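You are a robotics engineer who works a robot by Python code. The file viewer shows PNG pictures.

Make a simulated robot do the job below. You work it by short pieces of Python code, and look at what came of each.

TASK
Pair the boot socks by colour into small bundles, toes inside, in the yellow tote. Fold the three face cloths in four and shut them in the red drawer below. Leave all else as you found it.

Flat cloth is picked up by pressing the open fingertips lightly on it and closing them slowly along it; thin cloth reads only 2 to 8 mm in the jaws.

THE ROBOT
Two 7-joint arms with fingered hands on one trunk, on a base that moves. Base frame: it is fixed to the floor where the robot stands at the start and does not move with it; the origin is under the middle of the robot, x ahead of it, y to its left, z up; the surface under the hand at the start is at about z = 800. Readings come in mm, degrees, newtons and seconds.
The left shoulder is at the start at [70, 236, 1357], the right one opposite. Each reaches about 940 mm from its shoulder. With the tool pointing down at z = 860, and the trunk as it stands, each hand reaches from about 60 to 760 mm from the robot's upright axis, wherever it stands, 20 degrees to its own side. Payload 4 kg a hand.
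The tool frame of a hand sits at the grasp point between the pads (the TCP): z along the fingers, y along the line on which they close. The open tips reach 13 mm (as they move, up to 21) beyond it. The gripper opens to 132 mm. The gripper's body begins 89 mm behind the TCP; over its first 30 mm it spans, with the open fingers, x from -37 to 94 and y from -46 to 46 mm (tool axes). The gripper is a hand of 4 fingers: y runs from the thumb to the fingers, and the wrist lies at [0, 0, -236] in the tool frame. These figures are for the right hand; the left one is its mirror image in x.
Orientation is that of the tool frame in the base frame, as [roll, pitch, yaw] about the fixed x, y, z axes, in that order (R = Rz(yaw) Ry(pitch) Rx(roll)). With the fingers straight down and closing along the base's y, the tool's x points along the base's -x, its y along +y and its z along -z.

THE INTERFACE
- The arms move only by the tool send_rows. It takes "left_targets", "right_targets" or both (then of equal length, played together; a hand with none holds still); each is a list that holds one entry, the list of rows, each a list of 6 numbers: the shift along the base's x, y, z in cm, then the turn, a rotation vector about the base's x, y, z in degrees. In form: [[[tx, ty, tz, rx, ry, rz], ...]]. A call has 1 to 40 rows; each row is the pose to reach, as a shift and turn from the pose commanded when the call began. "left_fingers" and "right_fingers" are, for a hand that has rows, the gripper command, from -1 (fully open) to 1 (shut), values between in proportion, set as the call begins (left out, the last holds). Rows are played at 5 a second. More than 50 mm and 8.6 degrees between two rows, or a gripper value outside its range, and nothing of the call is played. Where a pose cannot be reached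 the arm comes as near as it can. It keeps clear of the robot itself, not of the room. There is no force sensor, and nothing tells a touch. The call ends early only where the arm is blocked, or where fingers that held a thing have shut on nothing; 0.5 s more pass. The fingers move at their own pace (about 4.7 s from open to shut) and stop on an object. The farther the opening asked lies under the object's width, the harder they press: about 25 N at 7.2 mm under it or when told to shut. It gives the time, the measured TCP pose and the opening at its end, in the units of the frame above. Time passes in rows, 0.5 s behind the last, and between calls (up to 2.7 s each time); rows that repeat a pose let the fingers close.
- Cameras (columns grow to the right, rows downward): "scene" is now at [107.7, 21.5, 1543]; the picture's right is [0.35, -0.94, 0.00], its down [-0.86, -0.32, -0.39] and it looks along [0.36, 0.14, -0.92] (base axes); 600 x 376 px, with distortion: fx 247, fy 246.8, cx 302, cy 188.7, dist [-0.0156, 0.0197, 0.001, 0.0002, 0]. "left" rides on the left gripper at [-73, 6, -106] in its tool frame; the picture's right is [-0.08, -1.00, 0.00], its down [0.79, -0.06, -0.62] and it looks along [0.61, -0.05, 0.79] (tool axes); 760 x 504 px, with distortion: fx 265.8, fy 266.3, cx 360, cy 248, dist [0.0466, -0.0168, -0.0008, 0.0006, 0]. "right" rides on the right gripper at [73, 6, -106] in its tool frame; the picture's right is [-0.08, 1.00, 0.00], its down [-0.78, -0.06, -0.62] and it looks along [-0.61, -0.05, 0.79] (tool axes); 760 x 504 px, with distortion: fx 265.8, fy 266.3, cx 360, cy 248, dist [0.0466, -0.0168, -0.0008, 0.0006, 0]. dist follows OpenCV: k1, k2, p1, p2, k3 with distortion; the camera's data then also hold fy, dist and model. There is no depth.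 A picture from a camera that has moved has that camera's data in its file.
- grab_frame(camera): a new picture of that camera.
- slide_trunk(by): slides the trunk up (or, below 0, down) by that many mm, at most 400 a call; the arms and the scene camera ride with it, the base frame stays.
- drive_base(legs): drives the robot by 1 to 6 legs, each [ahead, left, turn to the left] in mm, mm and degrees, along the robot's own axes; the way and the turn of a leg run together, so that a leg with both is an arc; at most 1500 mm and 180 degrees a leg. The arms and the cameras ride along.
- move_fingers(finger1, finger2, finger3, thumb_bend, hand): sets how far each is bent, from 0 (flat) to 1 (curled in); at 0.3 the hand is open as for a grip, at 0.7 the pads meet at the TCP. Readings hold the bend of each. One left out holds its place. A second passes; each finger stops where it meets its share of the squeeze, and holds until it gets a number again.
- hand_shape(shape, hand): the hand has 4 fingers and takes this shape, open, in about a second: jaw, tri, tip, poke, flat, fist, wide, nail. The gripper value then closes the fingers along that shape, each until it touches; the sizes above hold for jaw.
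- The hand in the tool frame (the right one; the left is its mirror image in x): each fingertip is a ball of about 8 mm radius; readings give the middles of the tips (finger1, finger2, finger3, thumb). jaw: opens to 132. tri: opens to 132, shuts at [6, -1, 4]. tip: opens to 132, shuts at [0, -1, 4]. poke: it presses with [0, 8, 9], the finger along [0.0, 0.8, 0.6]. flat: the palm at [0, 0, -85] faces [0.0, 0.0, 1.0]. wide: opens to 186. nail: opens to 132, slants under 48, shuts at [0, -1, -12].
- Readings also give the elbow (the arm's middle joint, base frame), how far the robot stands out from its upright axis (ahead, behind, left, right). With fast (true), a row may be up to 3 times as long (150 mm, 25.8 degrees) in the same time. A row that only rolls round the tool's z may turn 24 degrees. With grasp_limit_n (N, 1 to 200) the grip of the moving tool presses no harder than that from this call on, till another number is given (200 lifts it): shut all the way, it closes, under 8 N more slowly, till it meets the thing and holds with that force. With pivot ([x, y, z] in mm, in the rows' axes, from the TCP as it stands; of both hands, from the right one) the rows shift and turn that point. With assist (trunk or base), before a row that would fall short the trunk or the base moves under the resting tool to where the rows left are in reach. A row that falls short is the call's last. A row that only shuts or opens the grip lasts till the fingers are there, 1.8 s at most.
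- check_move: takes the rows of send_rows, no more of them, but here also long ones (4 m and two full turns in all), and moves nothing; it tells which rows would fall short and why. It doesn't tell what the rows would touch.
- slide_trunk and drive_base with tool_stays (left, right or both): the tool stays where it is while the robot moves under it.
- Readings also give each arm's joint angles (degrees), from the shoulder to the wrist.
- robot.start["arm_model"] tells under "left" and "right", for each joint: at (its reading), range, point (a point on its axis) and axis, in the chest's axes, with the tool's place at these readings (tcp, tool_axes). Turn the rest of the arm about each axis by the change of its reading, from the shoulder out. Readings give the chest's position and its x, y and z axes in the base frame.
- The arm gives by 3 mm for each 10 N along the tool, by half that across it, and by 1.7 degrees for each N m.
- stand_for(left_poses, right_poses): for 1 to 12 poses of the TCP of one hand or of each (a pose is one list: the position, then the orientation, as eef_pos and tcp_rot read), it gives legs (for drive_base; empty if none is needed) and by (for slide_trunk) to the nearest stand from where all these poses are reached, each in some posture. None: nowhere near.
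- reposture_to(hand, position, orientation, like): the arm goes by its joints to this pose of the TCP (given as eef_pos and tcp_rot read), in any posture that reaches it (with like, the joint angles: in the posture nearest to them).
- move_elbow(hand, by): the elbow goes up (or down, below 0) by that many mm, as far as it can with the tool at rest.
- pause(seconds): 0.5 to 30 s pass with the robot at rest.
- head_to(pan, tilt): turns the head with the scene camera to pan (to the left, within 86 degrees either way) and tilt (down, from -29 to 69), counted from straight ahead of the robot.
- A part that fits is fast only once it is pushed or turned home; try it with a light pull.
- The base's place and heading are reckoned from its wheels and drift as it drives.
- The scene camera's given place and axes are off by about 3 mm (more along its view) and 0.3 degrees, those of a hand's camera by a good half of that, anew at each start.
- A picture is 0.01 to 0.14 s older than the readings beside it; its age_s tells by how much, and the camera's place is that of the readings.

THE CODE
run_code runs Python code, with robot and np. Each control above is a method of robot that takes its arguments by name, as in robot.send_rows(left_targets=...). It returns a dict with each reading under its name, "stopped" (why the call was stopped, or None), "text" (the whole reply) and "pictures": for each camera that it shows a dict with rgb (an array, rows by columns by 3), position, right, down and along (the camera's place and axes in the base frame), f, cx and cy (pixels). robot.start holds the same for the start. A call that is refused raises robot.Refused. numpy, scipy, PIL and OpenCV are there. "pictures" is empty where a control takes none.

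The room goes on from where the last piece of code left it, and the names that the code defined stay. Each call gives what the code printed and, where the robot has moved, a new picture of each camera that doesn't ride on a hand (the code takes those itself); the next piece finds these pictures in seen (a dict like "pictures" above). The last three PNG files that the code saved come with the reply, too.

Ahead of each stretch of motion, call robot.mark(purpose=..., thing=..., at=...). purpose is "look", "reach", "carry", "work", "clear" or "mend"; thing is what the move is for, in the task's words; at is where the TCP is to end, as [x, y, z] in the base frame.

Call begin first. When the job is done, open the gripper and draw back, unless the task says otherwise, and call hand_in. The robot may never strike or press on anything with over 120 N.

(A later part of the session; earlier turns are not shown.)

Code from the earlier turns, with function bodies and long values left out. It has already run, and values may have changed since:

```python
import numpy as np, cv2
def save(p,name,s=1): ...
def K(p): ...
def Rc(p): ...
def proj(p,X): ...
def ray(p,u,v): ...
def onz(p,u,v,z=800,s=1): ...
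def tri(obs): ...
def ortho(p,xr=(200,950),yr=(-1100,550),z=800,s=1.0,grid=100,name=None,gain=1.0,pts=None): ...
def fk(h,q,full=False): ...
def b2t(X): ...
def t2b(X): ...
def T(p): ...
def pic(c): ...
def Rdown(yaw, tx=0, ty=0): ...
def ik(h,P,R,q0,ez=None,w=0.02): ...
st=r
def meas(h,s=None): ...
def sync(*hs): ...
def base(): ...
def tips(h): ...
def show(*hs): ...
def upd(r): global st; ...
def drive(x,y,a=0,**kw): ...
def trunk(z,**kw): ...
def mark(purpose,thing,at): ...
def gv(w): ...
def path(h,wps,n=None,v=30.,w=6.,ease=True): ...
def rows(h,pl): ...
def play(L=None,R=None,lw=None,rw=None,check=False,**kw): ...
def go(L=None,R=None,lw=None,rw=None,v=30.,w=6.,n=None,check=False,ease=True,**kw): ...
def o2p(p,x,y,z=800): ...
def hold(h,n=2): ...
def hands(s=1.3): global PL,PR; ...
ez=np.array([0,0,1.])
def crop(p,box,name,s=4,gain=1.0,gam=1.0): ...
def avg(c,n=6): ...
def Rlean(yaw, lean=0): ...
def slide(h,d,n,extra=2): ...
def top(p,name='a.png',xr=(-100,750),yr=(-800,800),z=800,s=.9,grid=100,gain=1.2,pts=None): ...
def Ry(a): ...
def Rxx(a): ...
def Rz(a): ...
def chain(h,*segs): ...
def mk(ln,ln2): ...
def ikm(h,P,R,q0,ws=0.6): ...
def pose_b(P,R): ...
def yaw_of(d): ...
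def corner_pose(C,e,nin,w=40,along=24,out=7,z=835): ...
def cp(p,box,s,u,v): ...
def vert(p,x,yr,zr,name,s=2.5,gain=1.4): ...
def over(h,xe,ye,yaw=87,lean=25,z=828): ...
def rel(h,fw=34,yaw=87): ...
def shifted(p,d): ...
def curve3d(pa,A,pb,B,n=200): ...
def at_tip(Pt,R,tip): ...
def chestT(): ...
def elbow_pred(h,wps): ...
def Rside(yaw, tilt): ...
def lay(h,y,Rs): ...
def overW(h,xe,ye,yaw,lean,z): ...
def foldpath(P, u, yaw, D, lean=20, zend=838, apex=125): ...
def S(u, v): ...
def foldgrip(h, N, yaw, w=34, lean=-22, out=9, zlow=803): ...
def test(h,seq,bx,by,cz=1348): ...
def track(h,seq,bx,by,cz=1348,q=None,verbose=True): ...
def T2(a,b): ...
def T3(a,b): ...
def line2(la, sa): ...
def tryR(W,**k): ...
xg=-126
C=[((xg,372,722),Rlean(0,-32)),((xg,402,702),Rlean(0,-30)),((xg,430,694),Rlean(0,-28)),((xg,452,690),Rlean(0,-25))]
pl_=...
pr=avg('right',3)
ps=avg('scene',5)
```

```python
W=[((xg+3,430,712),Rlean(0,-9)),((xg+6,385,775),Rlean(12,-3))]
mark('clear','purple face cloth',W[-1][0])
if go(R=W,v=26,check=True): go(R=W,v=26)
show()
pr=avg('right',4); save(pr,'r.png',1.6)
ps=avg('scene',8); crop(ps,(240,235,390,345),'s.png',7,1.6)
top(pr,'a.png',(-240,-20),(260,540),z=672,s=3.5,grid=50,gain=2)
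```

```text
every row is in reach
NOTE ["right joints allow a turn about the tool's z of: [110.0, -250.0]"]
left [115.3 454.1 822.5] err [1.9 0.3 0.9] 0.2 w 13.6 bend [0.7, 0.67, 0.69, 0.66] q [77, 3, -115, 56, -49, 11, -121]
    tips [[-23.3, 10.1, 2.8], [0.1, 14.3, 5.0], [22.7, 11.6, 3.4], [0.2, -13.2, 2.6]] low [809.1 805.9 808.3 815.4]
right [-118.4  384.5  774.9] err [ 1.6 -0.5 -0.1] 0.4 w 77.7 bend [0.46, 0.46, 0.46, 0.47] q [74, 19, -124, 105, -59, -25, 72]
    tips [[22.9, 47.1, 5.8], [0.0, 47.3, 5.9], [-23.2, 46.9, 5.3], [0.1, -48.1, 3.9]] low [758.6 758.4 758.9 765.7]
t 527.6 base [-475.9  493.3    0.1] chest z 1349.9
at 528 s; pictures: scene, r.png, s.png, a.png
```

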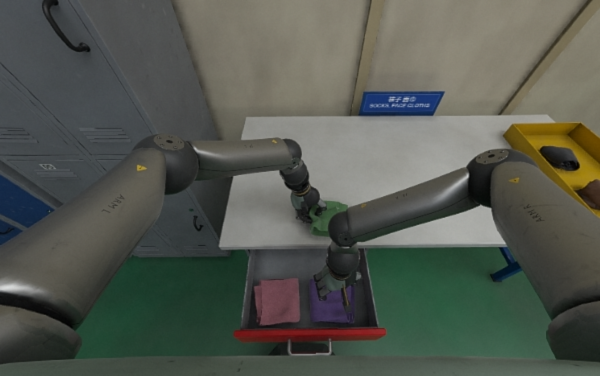

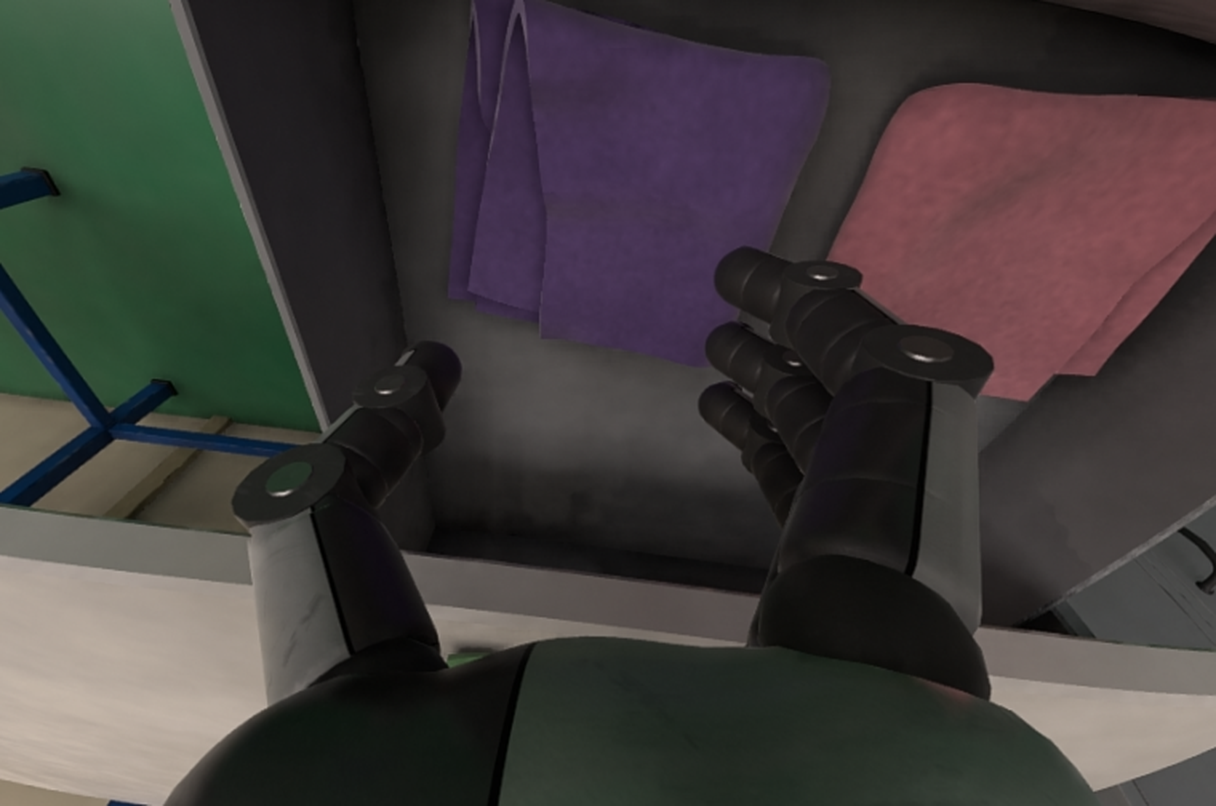

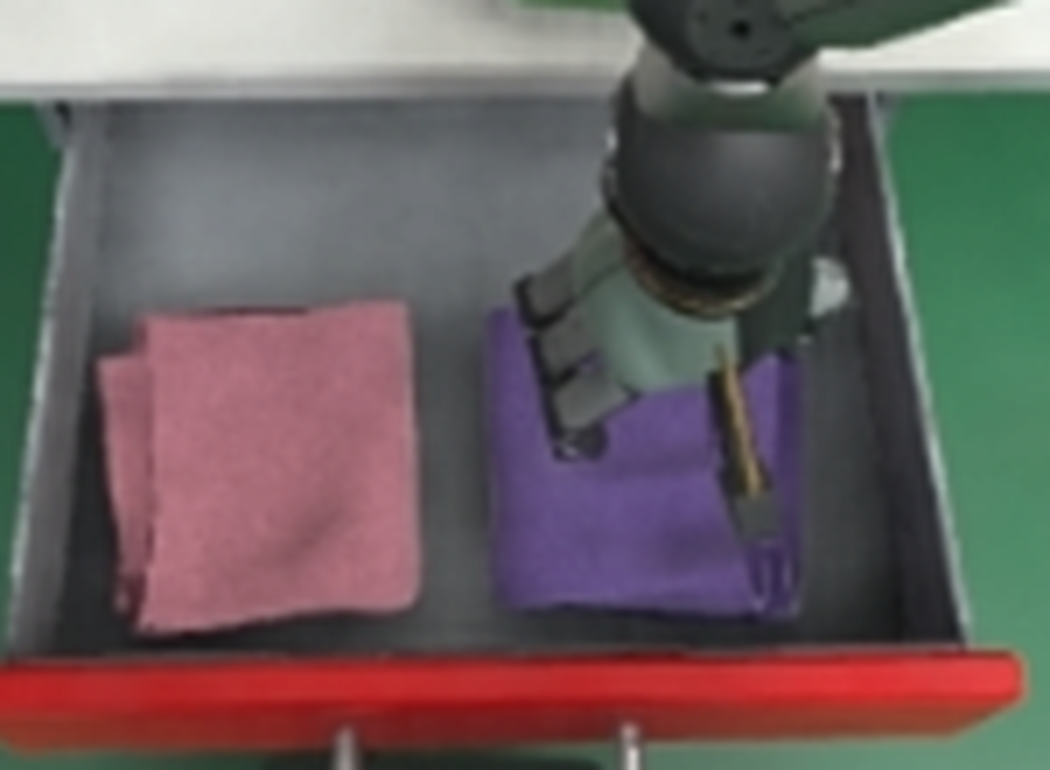

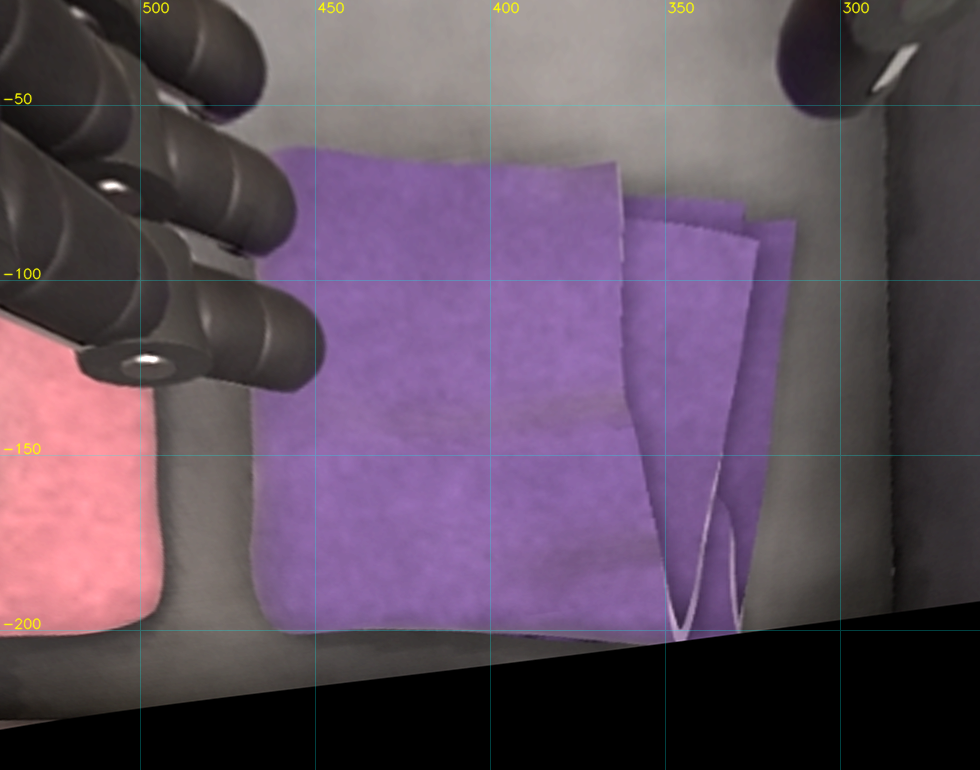

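```python
def twotips(x,yt,zt,yf,zf):
    # right hand, yaw 0: thumb centre (yt,zt), finger centre (yf,zf)
    d=np.hypot(yf-yt,zf-zt); w=d-17.5
    best=None
    for lean in np.arange(-20,20,.1):
        R=Rlean(0,lean); a=R@np.array([0,w/2+8.3,5.8]); b=R@np.array([0,-w/2-9.2,3.9])
        e=abs((a-b)[2]-(zf-zt))
        if best is None or e<best[0]: best=(e,lean,R,b)
    e,lean,R,b=best
    return np.array([x,yt,zt])-b,R,w,lean
xs=-107
P0_,R0_,w0,l0=twotips(xs,332,675.5,427,682.3); print(P0_,w0,l0)
P1_,R1_,w1,l1=twotips(xs,332,675.5,400,681.3); print(P1_,w1,l1)
mark('mend','purple face cloth',P0_)
W=[(P0_+ez*32,R0_),(P0_,R0_)]
pl_=chain('right',(W[:1],dict(v=26)),(W[1:],dict(n=4)))
if play(R=pl_,check=True): play(R=pl_)
show(); print(tips('right'))
pr=avg('right',3); save(pr,'r.png',1.6)
ps=avg('scene',5); crop(ps,(240,235,390,345),'s.png',7,1.6)
```

```text
[-107.   379.5  683.7] 77.74305748977193 5.200000000000358
[-107.   365.9  683.3] 50.746904691714775 6.500000000000377
every row is in reach
NOTE ["right joints allow a turn about the tool's z of: [280.0, -250.0]"]
left [115.2 454.  822.6] err [1.8 0.2 1. ] 0.2 w 13.6 bend [0.7, 0.67, 0.69, 0.66] q [77, 3, -115, 56, -49, 11, -121]
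    tips [[-23.3, 10.1, 2.8], [0.1, 14.3, 5.0], [22.7, 11.6, 3.4], [0.2, -13.2, 2.6]] low [809.2 806.  808.4 815.5]
right [-105.6  378.9  684.5] err [ 1.4 -0.6  0.8] 0.1 w 77.7 bend [0.46, 0.46, 0.46, 0.47] q [63, 24, -124, 91, -39, -22, 62]
    tips [[22.9, 47.1, 5.8], [0.0, 47.3, 5.9], [-23.2, 46.9, 5.3], [0.1, -48.1, 3.9]] low [674.9 674.8 675.3 668.3]
t 529.5 base [-475.9  493.3    0.1] chest z 1350.4
[[-128.5  426.4  682.9]
 [-105.6  426.6  682.8]
 [ -82.4  426.1  683.3]
 [-105.7  331.4  676.3]]
at 530 s; pictures: scene, r.png, s.png
```

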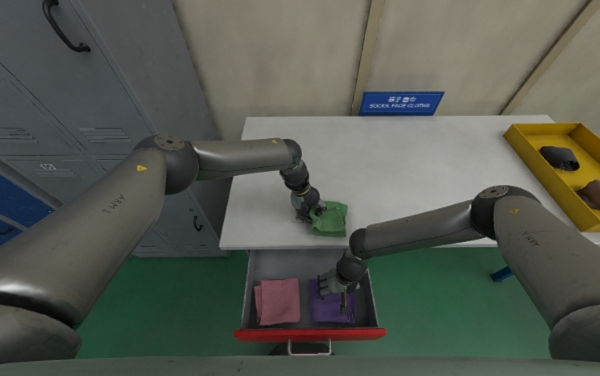

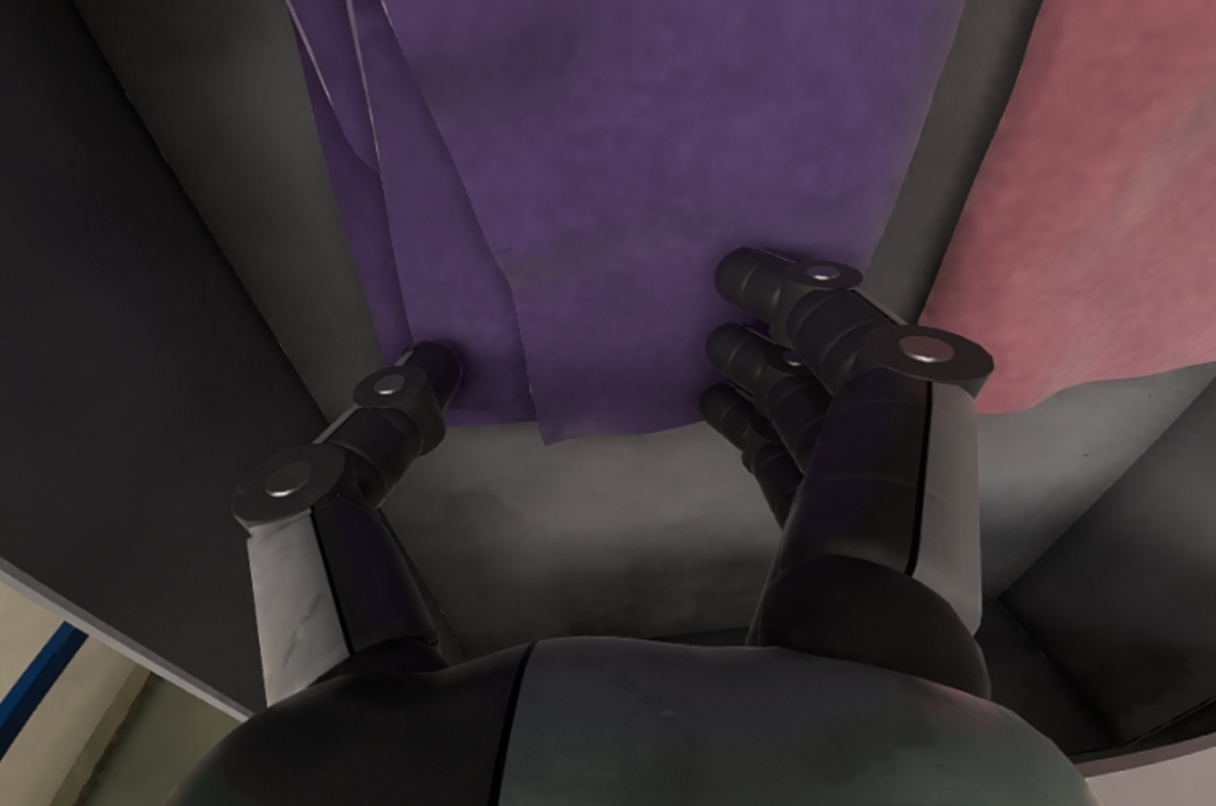

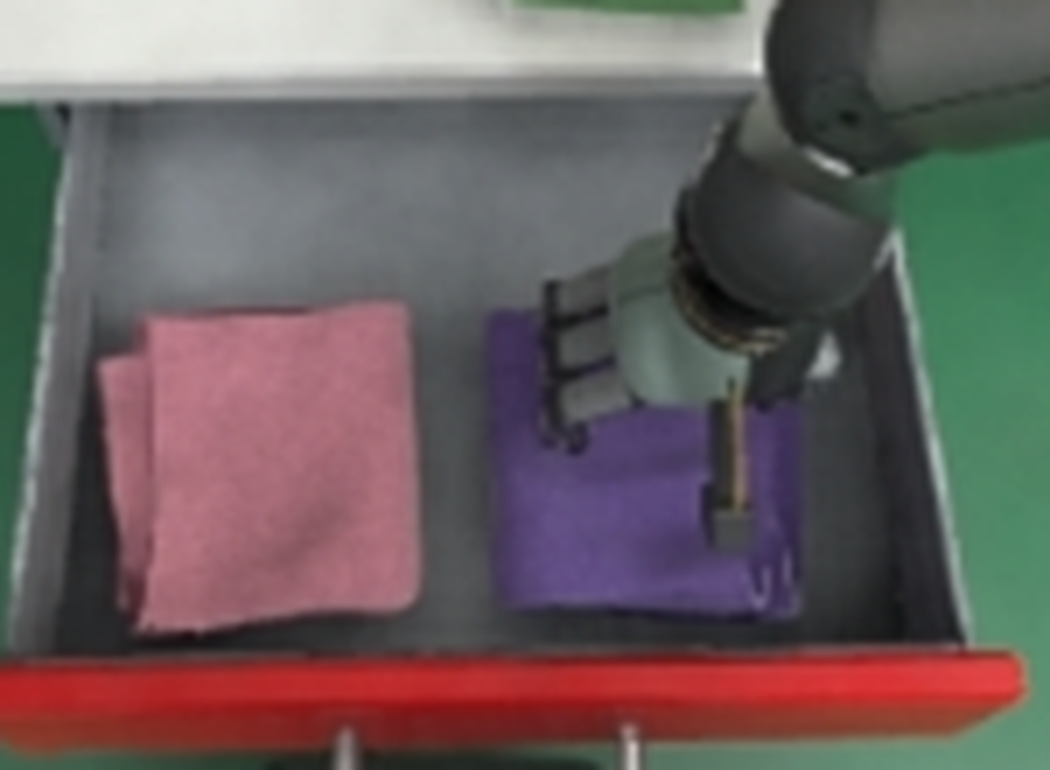

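```python
P1_,R1_,w1,l1=twotips(xs,332,674.6,400,680.8)
mark('mend','purple face cloth',P1_)
pl_=path('right',[(P1_,R1_)],n=5,ease=False)
play(R=pl_+[pl_[-1]],rw=w1)
show(); print(tips('right'))
pr=avg('right',3); save(pr,'r.png',1.6)
ps=avg('scene',5); crop(ps,(240,235,390,345),'s.png',7,1.6)
```

```text
NOTE ["right joints allow a turn about the tool's z of: [270.0, -240.0]"]
left [115.2 454.  822.6] err [1.8 0.2 1. ] 0.2 w 13.6 bend [0.7, 0.67, 0.69, 0.66] q [77, 3, -115, 56, -49, 11, -121]
    tips [[-23.3, 10.1, 2.8], [0.1, 14.3, 5.0], [22.7, 11.6, 3.4], [0.2, -13.2, 2.6]] low [809.2 806.  808.4 815.5]
right [-105.3  365.5  683.3] err [ 1.7 -0.4  0.7] 0.2 w 38.8 bend [0.58, 0.58, 0.58, 0.59] q [63, 27, -125, 91, -36, -21, 59]
    tips [[23.4, 27.5, 4.2], [0.1, 27.5, 5.5], [-23.1, 27.3, 4.8], [0.2, -24.9, 2.5]] low [674.5 673.1 673.7 669.9]
t 531.1 base [-476.   493.4    0.1] chest z 1350.4
[[-128.6  393.4  682.5]
 [-105.3  393.5  681.1]
 [ -82.1  393.1  681.7]
 [-105.6  341.1  677.9]]
at 532 s; pictures: scene, r.png, s.png
```

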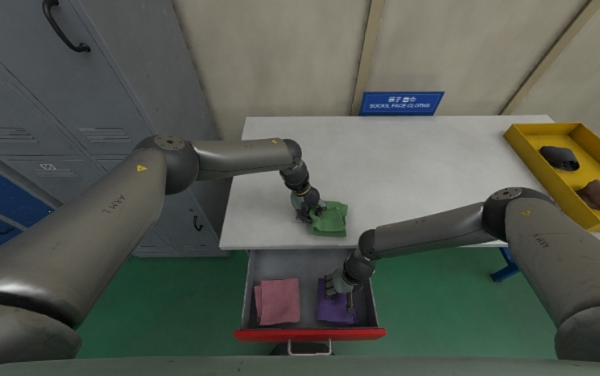

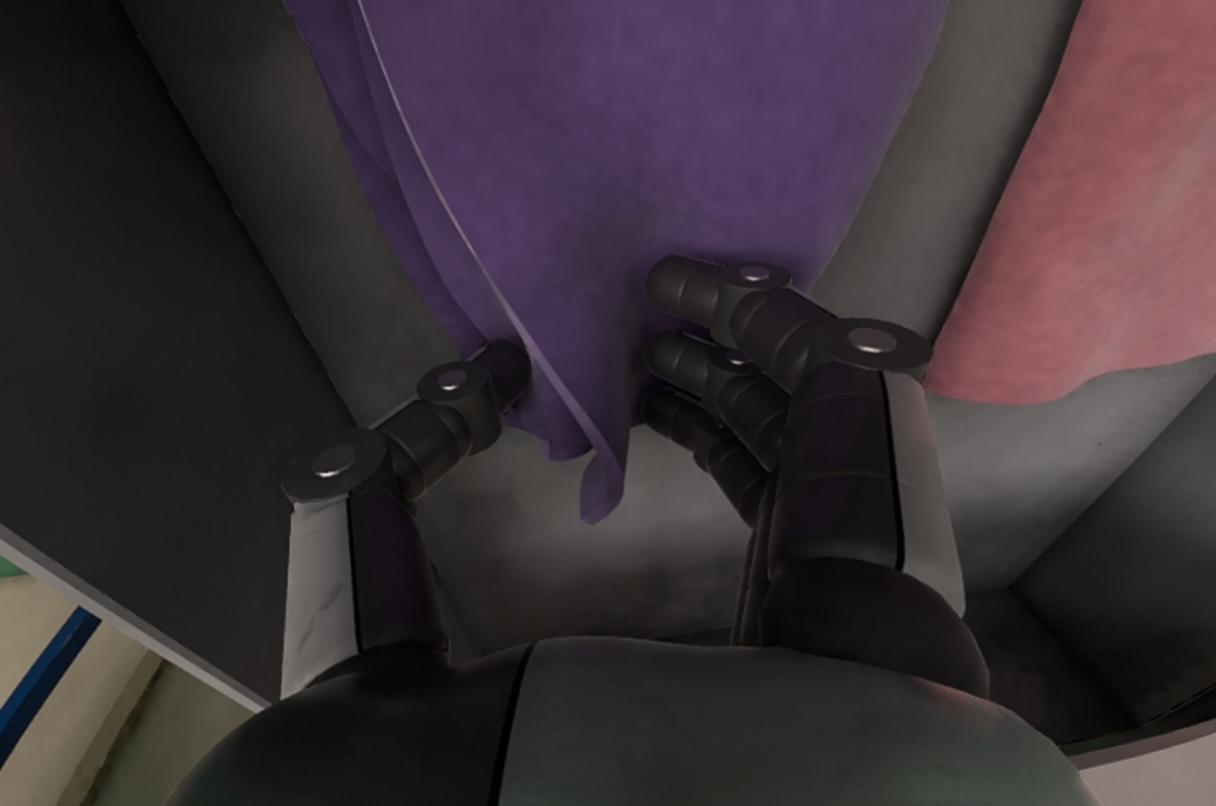

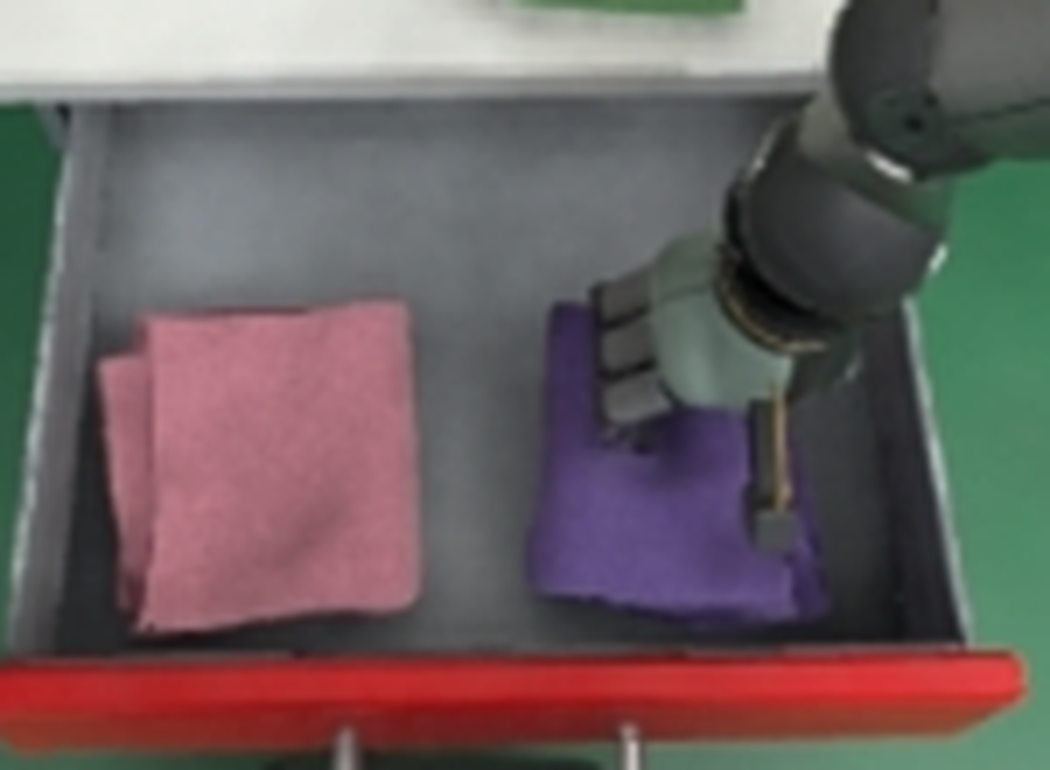

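```python
P2_,R2_,w2,l2=twotips(xs,338,675.3,434,681.5); print(P2_,w2,l2)
mark('mend','purple face cloth',P2_)
pl_=path('right',[(P2_,R2_)],n=7,ease=False)
play(R=pl_,rw=w2)
show(); print(tips('right'))
pr=avg('right',3); save(pr,'r.png',1.6)
ps=avg('scene',5); crop(ps,(240,235,390,345),'s.png',7,1.6)
```

```text
[-107.   386.1  683.2] 78.7 4.800000000000352
NOTE ["right joints allow a turn about the tool's z of: [280.0, -250.0]"]
left [115.2 454.  822.6] err [1.8 0.2 1. ] 0.2 w 13.6 bend [0.7, 0.67, 0.69, 0.66] q [77, 3, -115, 56, -49, 11, -121]
    tips [[-23.3, 10.1, 2.8], [0.1, 14.3, 5.0], [22.7, 11.6, 3.4], [0.2, -13.2, 2.6]] low [809.2 806.  808.4 815.5]
right [-105.4  386.6  683.5] err [1.6 0.6 0.3] 0.3 w 56.3 bend [0.51, 0.51, 0.51, 0.54] q [63, 22, -125, 90, -40, -22, 63]
    tips [[22.6, 38.4, 5.1], [0.1, 39.1, 4.8], [-23.4, 38.3, 4.8], [0.0, -33.4, 3.6]] low [673.8 674.1 673.9 669.1]
t 533.5 base [-475.9  493.3    0.1] chest z 1351.2
[[-127.9  425.3  681.8]
 [-105.4  426.   682.1]
 [ -81.9  425.1  681.9]
 [-105.5  353.6  677.1]]
at 534 s; pictures: scene, r.png, s.png
```

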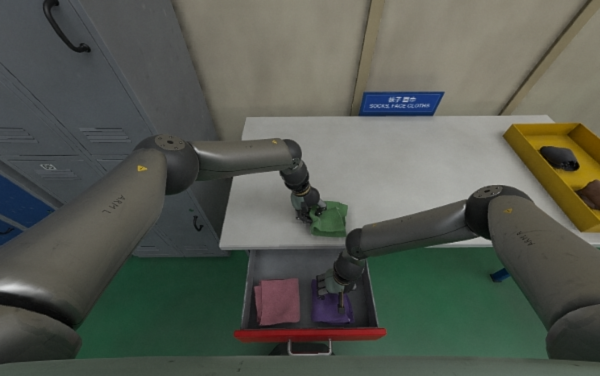

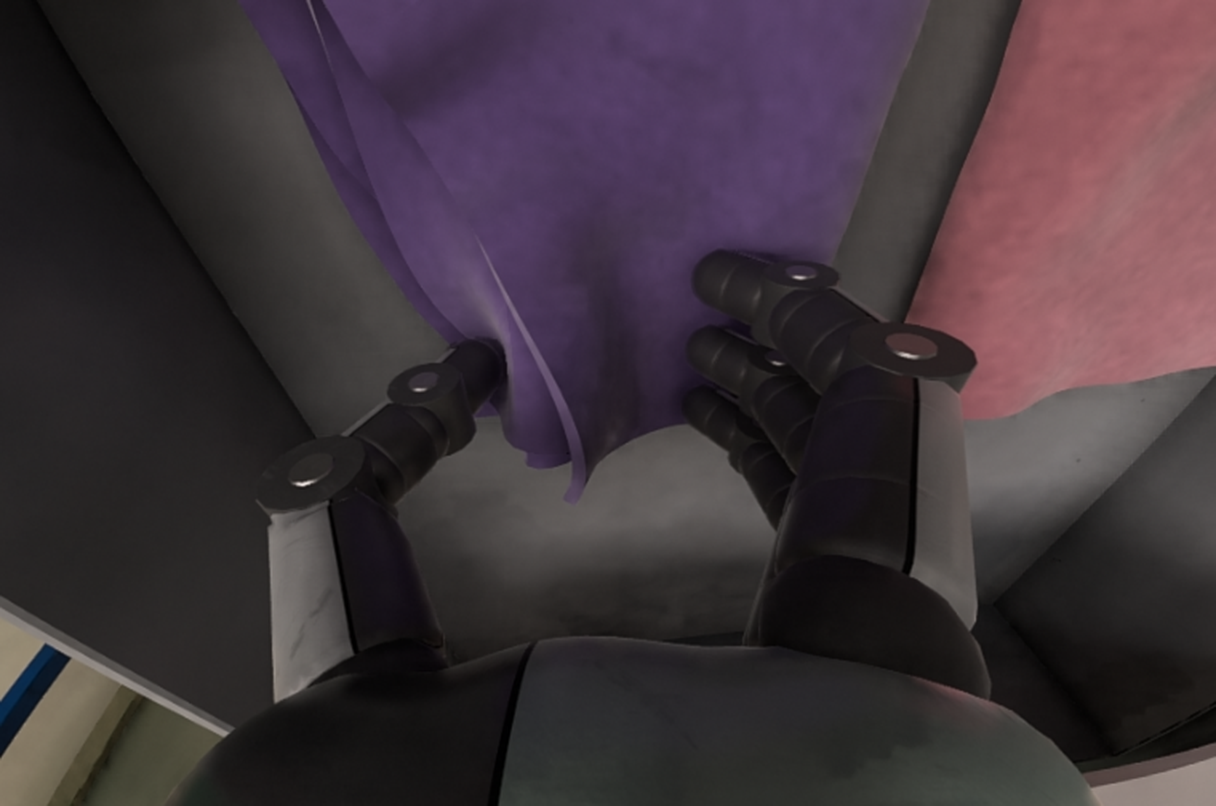

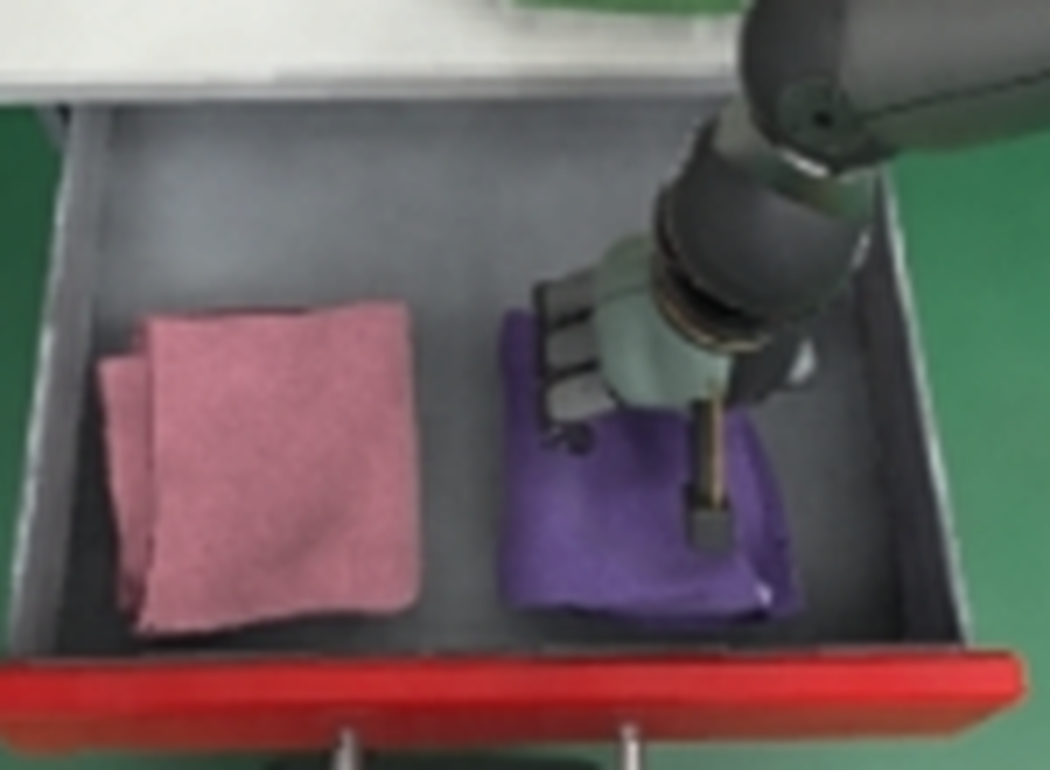

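```python
r=robot.grab_frame(camera='right'); print(r['text'][:1500])
pr=avg('right',3); save(pr,'r.png',1.6)
```

```text
taken
at 534 s; pictures: r.png
```

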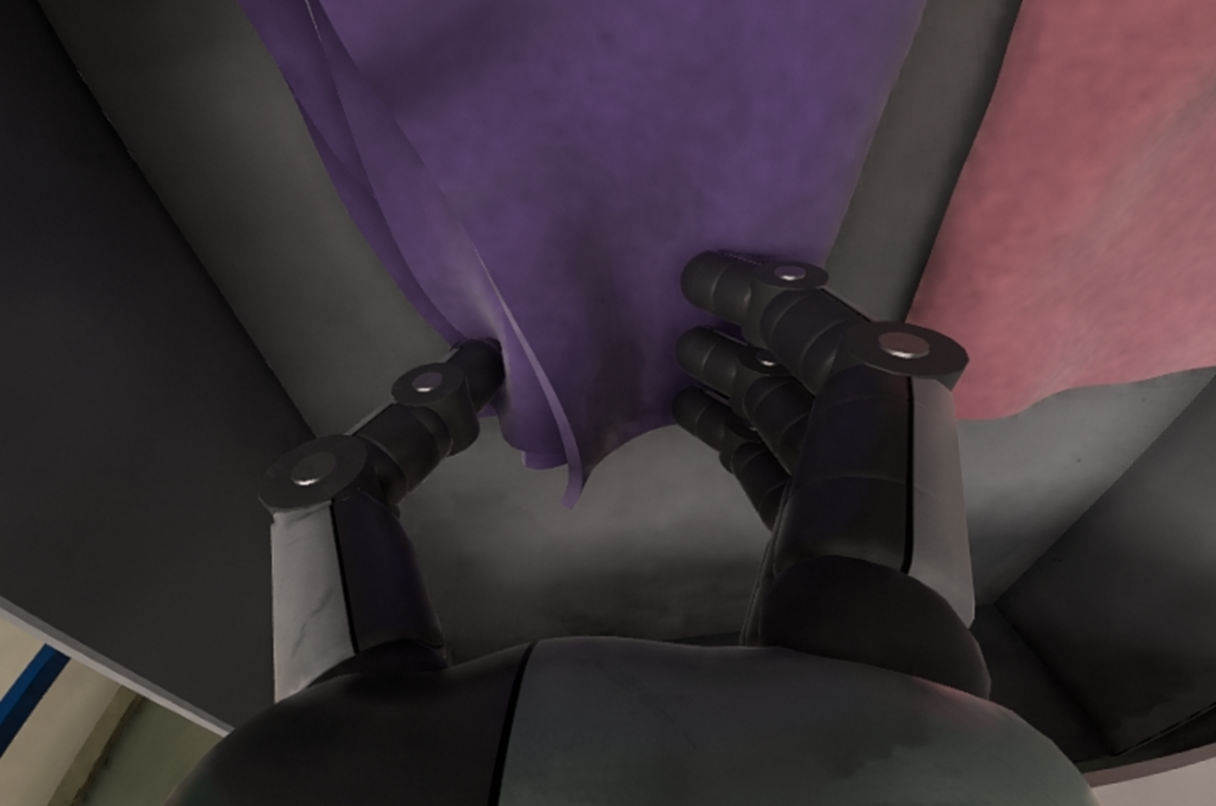

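```python
print(st['text'])
Tt=np.array([xs,352,676.0])
Ra=Rlean(0,15); Pa=Tt-Ra@np.array([0,-36,3.6])
W=[(Pa,Ra),(Pa+np.array([0,-8,14]),Rlean(0,13)),((-118,368,770),Rlean(10,0))]
mark('clear','purple face cloth',W[-1][0])
pl_=chain('right',(W[:1],dict(n=3)),(W[1:],dict(v=20)))
if play(R=pl_,check=True): play(R=pl_,rw=72,grasp_limit_n=200)
show()
pr=avg('right',4); save(pr,'r.png',1.6)
ps=avg('scene',5); crop(ps,(240,235,390,345),'s.png',7,1.6)
top(pr,'a.png',(-240,-20),(260,540),z=672,s=3.5,grid=50,gain=2)
```

```text
clock: 533.5
left_eef_pos: [370.7, 165.6, 822.6]
left_tcp_rot: [-164.9, -0.2, 166.7]
left_width: 13.6
left_shape: jaw
left_bend: [0.7, 0.67, 0.69, 0.66]
left_fingertips: [[-23.3, 10.1, 2.8], [0.1, 14.3, 5.0], [22.7, 11.6, 3.4], [0.2, -13.2, 2.6]]
left_joint angles: [77.1, 2.8, -114.9, 56.3, -48.7, 10.7, -120.9]
left_elbow: [255.9, 463.0, 1261.1]
right_eef_pos: [140.4, 153.2, 683.5]
right_tcp_rot: [175.1, -0.3, 166.0]
right_width: 56.3
right_shape: jaw
right_bend: [0.51, 0.51, 0.51, 0.54]
right_fingertips: [[22.6, 38.4, 5.1], [0.1, 39.1, 4.8], [-23.4, 38.3, 4.8], [0.0, -33.4, 3.6]]
right_joint angles: [63.3, 22.4, -124.6, 89.6, -39.7, -22.1, 63.2]
right_elbow: [73.0, -77.2, 1186.7]
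right joints allow a turn about the tool's z of: [280.0, -250.0]
trunk travel left (down, up): [-830.0, 110.0]
robot x, y, heading: [-193.7, 345.8, -13.8]
stands out: [690.0, 290.0, 310.0, 430.0]
chest position: [-187.4, 340.7, 1351.2]
chest axes: [[0.9708, -0.2398, -0.0035], [0.2398, 0.9708, 0.0003], [0.0033, -0.0012, 1.0]]
head pan, tilt: [-0.1, 52.0]
every row is in reach
NOTE ["right joints allow a turn about the tool's z of: [110.0, -250.0]"]
left [115.2 453.9 822.5] err [1.9 0.1 0.9] 0.2 w 13.6 bend [0.7, 0.67, 0.69, 0.66] q [77, 3, -115, 56, -49, 11, -121]
    tips [[-23.3, 10.1, 2.8], [0.1, 14.3, 5.0], [22.7, 11.6, 3.4], [0.2, -13.2, 2.6]] low [809.1 805.9 808.3 815.4]
right [-116.8  367.5  769.6] err [ 1.2 -0.5 -0.4] 0.1 w 71.4 bend [0.48, 0.48, 0.48, 0.48] q [75, 24, -125, 106, -53, -25, 68]
    tips [[23.4, 43.8, 4.7], [0.0, 44.3, 5.1], [-23.6, 44.6, 4.4], [0.5, -45.6, 2.9]] low [756.9 756.4 757.1 758.8]
t 536.1 base [-475.9  493.3    0.1] chest z 1350.8
at 536 s; pictures: scene, r.png, s.png, a.png
```

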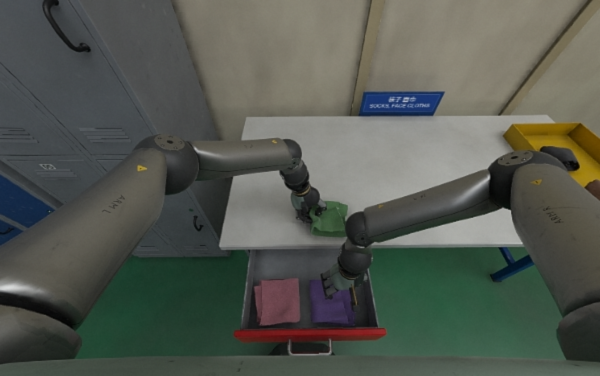

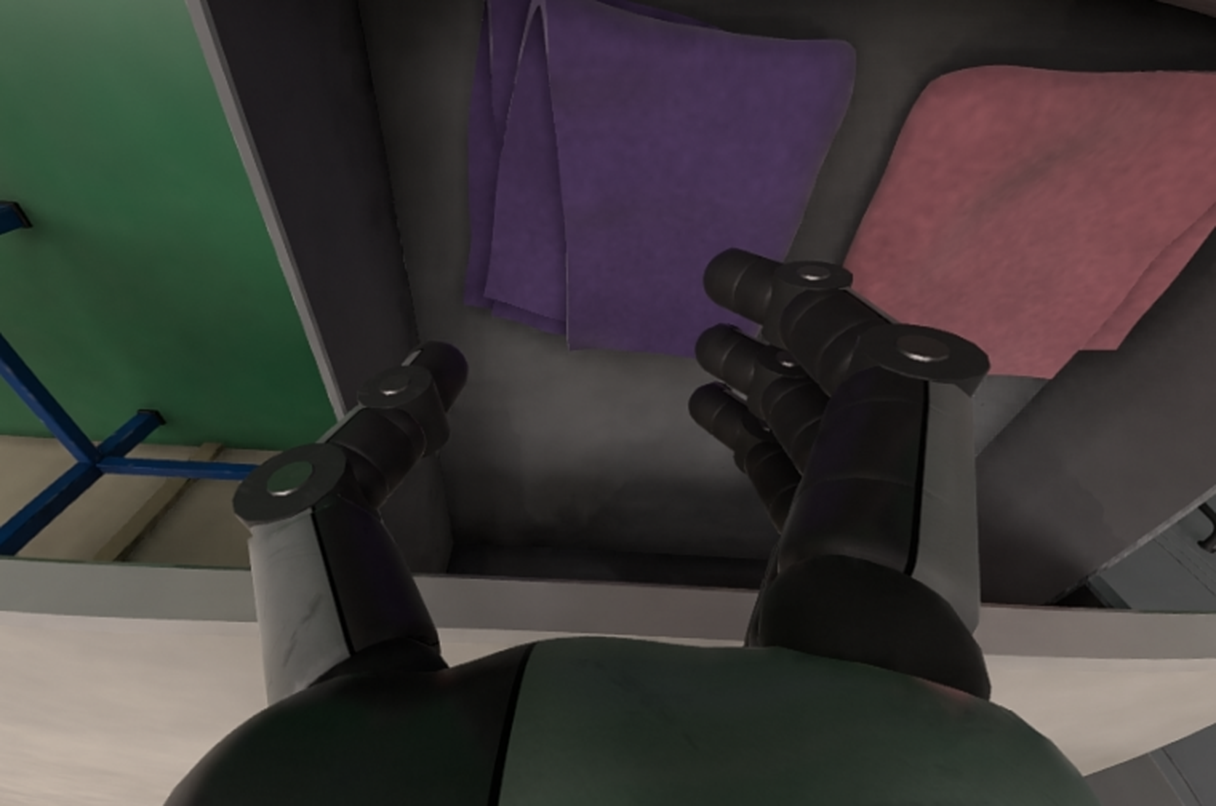

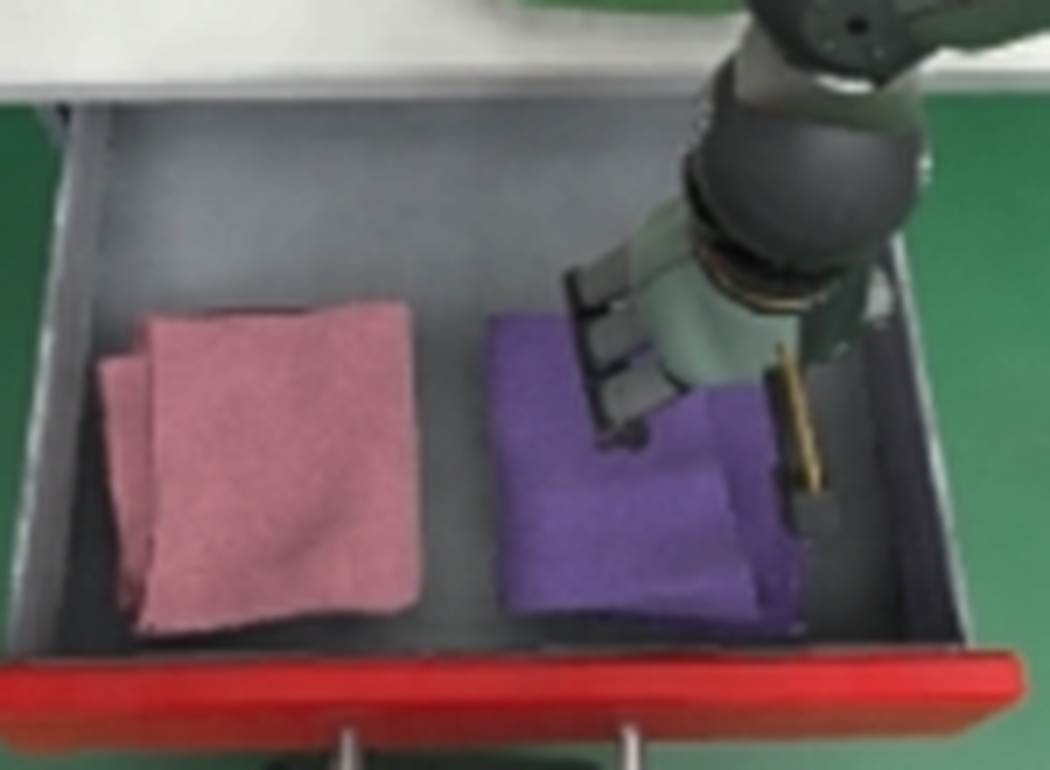

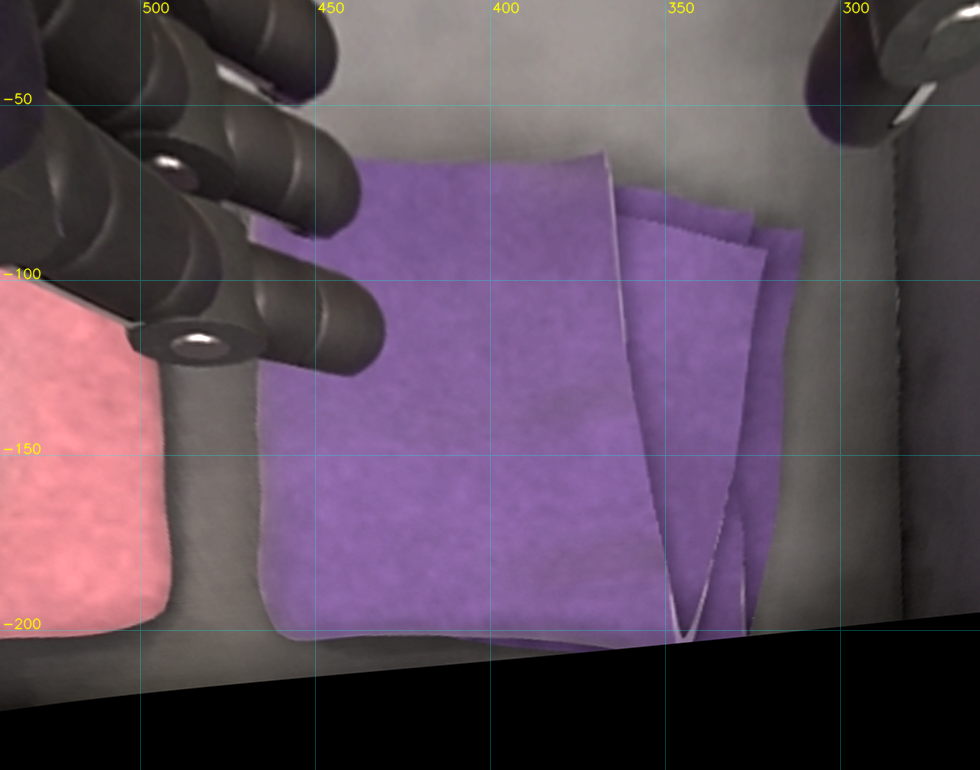

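```python
xg=-130
RW=[((-122,320,815),Rlean(35,0)),((-128,170,835),Rlean(75,0)),((-128,70,835),Rlean(90,0))]
LA=[((114,460,880),Rlean(0.7,-15)),((102,452,943),Rlean(0.7,-15)),((0,372,957),Rlean(0,-15)),((-95,280,937),Rlean(0,-15)),((xg,240,882),Rlean(0,-15)),((xg,236,818),Rlean(0,-17))]
LB=[((xg,275,790),Rlean(0,-20)),((xg,315,770),Rlean(0,-20)),((xg,340,758),Rlean(0,-20))]
track('left',[(str(i),p,r) for i,(p,r) in enumerate(LA+LB+[((xg,400,725),Rlean(0,-20)),((xg,432,700),Rlean(0,-16))])],-475.9,493.3,1351)
track('right',[(str(i),p,r) for i,(p,r) in enumerate(RW)],-475.9,493.3,1351)
PL=chain('left',(LA,dict(v=27)),(LB,dict(v=18))); PR=path('right',RW,v=32,w=8)
print(len(PL),len(PR))
ok=play(L=PL,R=PR,check=True)
```

```text
0 [  83.    6. -112.   64.  -53.   10. -118.] 0.0 [ -60.  738. 1296.]
   1 [  88.    9. -108.   73.  -58.   10. -113.] 0.0 [ -57.  754. 1333.]
   2 [  88.    4. -104.   88.  -61.   -0.  -96.] 0.0 [ -56.  721. 1331.]
   3 [  83.  -11. -104.   87.  -62.   -8.  -84.] 0.0 [ -72.  634. 1306.]
   4 [  75.  -18. -106.   78.  -60.  -13.  -87.] 0.0 [ -97.  592. 1259.]
   5 [  65.  -17. -108.   70.  -54.  -17.  -97.] 0.0 [-116.  596. 1207.]
   6 [  62.   -8. -109.   77.  -48.  -21. -102.] 0.0 [-110.  649. 1182.]
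   7 [  61.   -2. -111.   82.  -44.  -22. -105.] 0.0 [-107.  684. 1175.]
   8 [  61.    1. -113.   84.  -42.  -22. -107.] 0.0 [-107.  706. 1171.]
   9 [  59.    9. -117.   87.  -35.  -22. -112.] 0.0 [-112.  754. 1163.]
   10 [  59.    9. -119.   85.  -36.  -22. -113.] 0.0 [-116.  757. 1158.]
   0 [  84.   32. -131.  116.  -51.  -22.   43.] 0.0 [-101.   92. 1299.]
   1 [  91.   60. -136.  119.  -48.  -20.  -23.] 0.0 [-210.  -32. 1331.]
   2 [  91.   75. -133.  112.  -50.  -15.  -58.] 0.0 [-291.  -72. 1331.]
34 15
every row is in reach
at 536 s; pictures: scene
```

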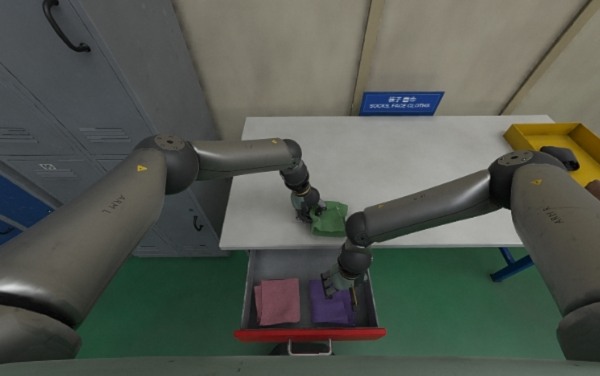

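```python
mark('carry','green face cloth',(60,415,953))
LA1=LA[:2]+[((60,415,953),Rlean(0.4,-15))]
go(L=LA1,R=RW,n=15,rw=32)
show()
pl=avg('left',3); save(pl,'l.png',1.5)
pr=avg('right',3); save(pr,'r.png',1.5)
ps=avg('scene',3); crop(ps,(240,150,420,345),'s.png',5,1.4)
```

```text
NOTE ["left joints allow a turn about the tool's z of: [90.0, -290.0]", "right joints allow a turn about the tool's z of: [230.0, -110.0]"]
left [ 60.5 413.2 952.3] err [ 0.5 -1.8 -0.7] 0.2 w 12.9 bend [0.7, 0.67, 0.69, 0.66] q [89, 8, -106, 82, -60, 5, -105]
    tips [[-23.7, 9.6, 3.1], [0.9, 12.2, 5.2], [22.8, 10.4, 3.8], [0.2, -13.2, 2.6]] low [938.8 936.2 938.  945.2]
right [-126.8   69.3  834.3] err [ 1.2 -0.7 -0.7] 0.3 w 32.2 bend [0.61, 0.6, 0.6, 0.6] q [82, 77, -122, 113, -53, -16, -59]
    tips [[23.3, 24.1, 4.8], [0.5, 24.1, 4.4], [-22.9, 24.2, 5.3], [0.3, -25.5, 4.1]] low [821.4 821.9 821.1 822.2]
t 540.2 base [-475.9  493.3    0.1] chest z 1350.2
at 541 s; pictures: scene, l.png, r.png, s.png
```

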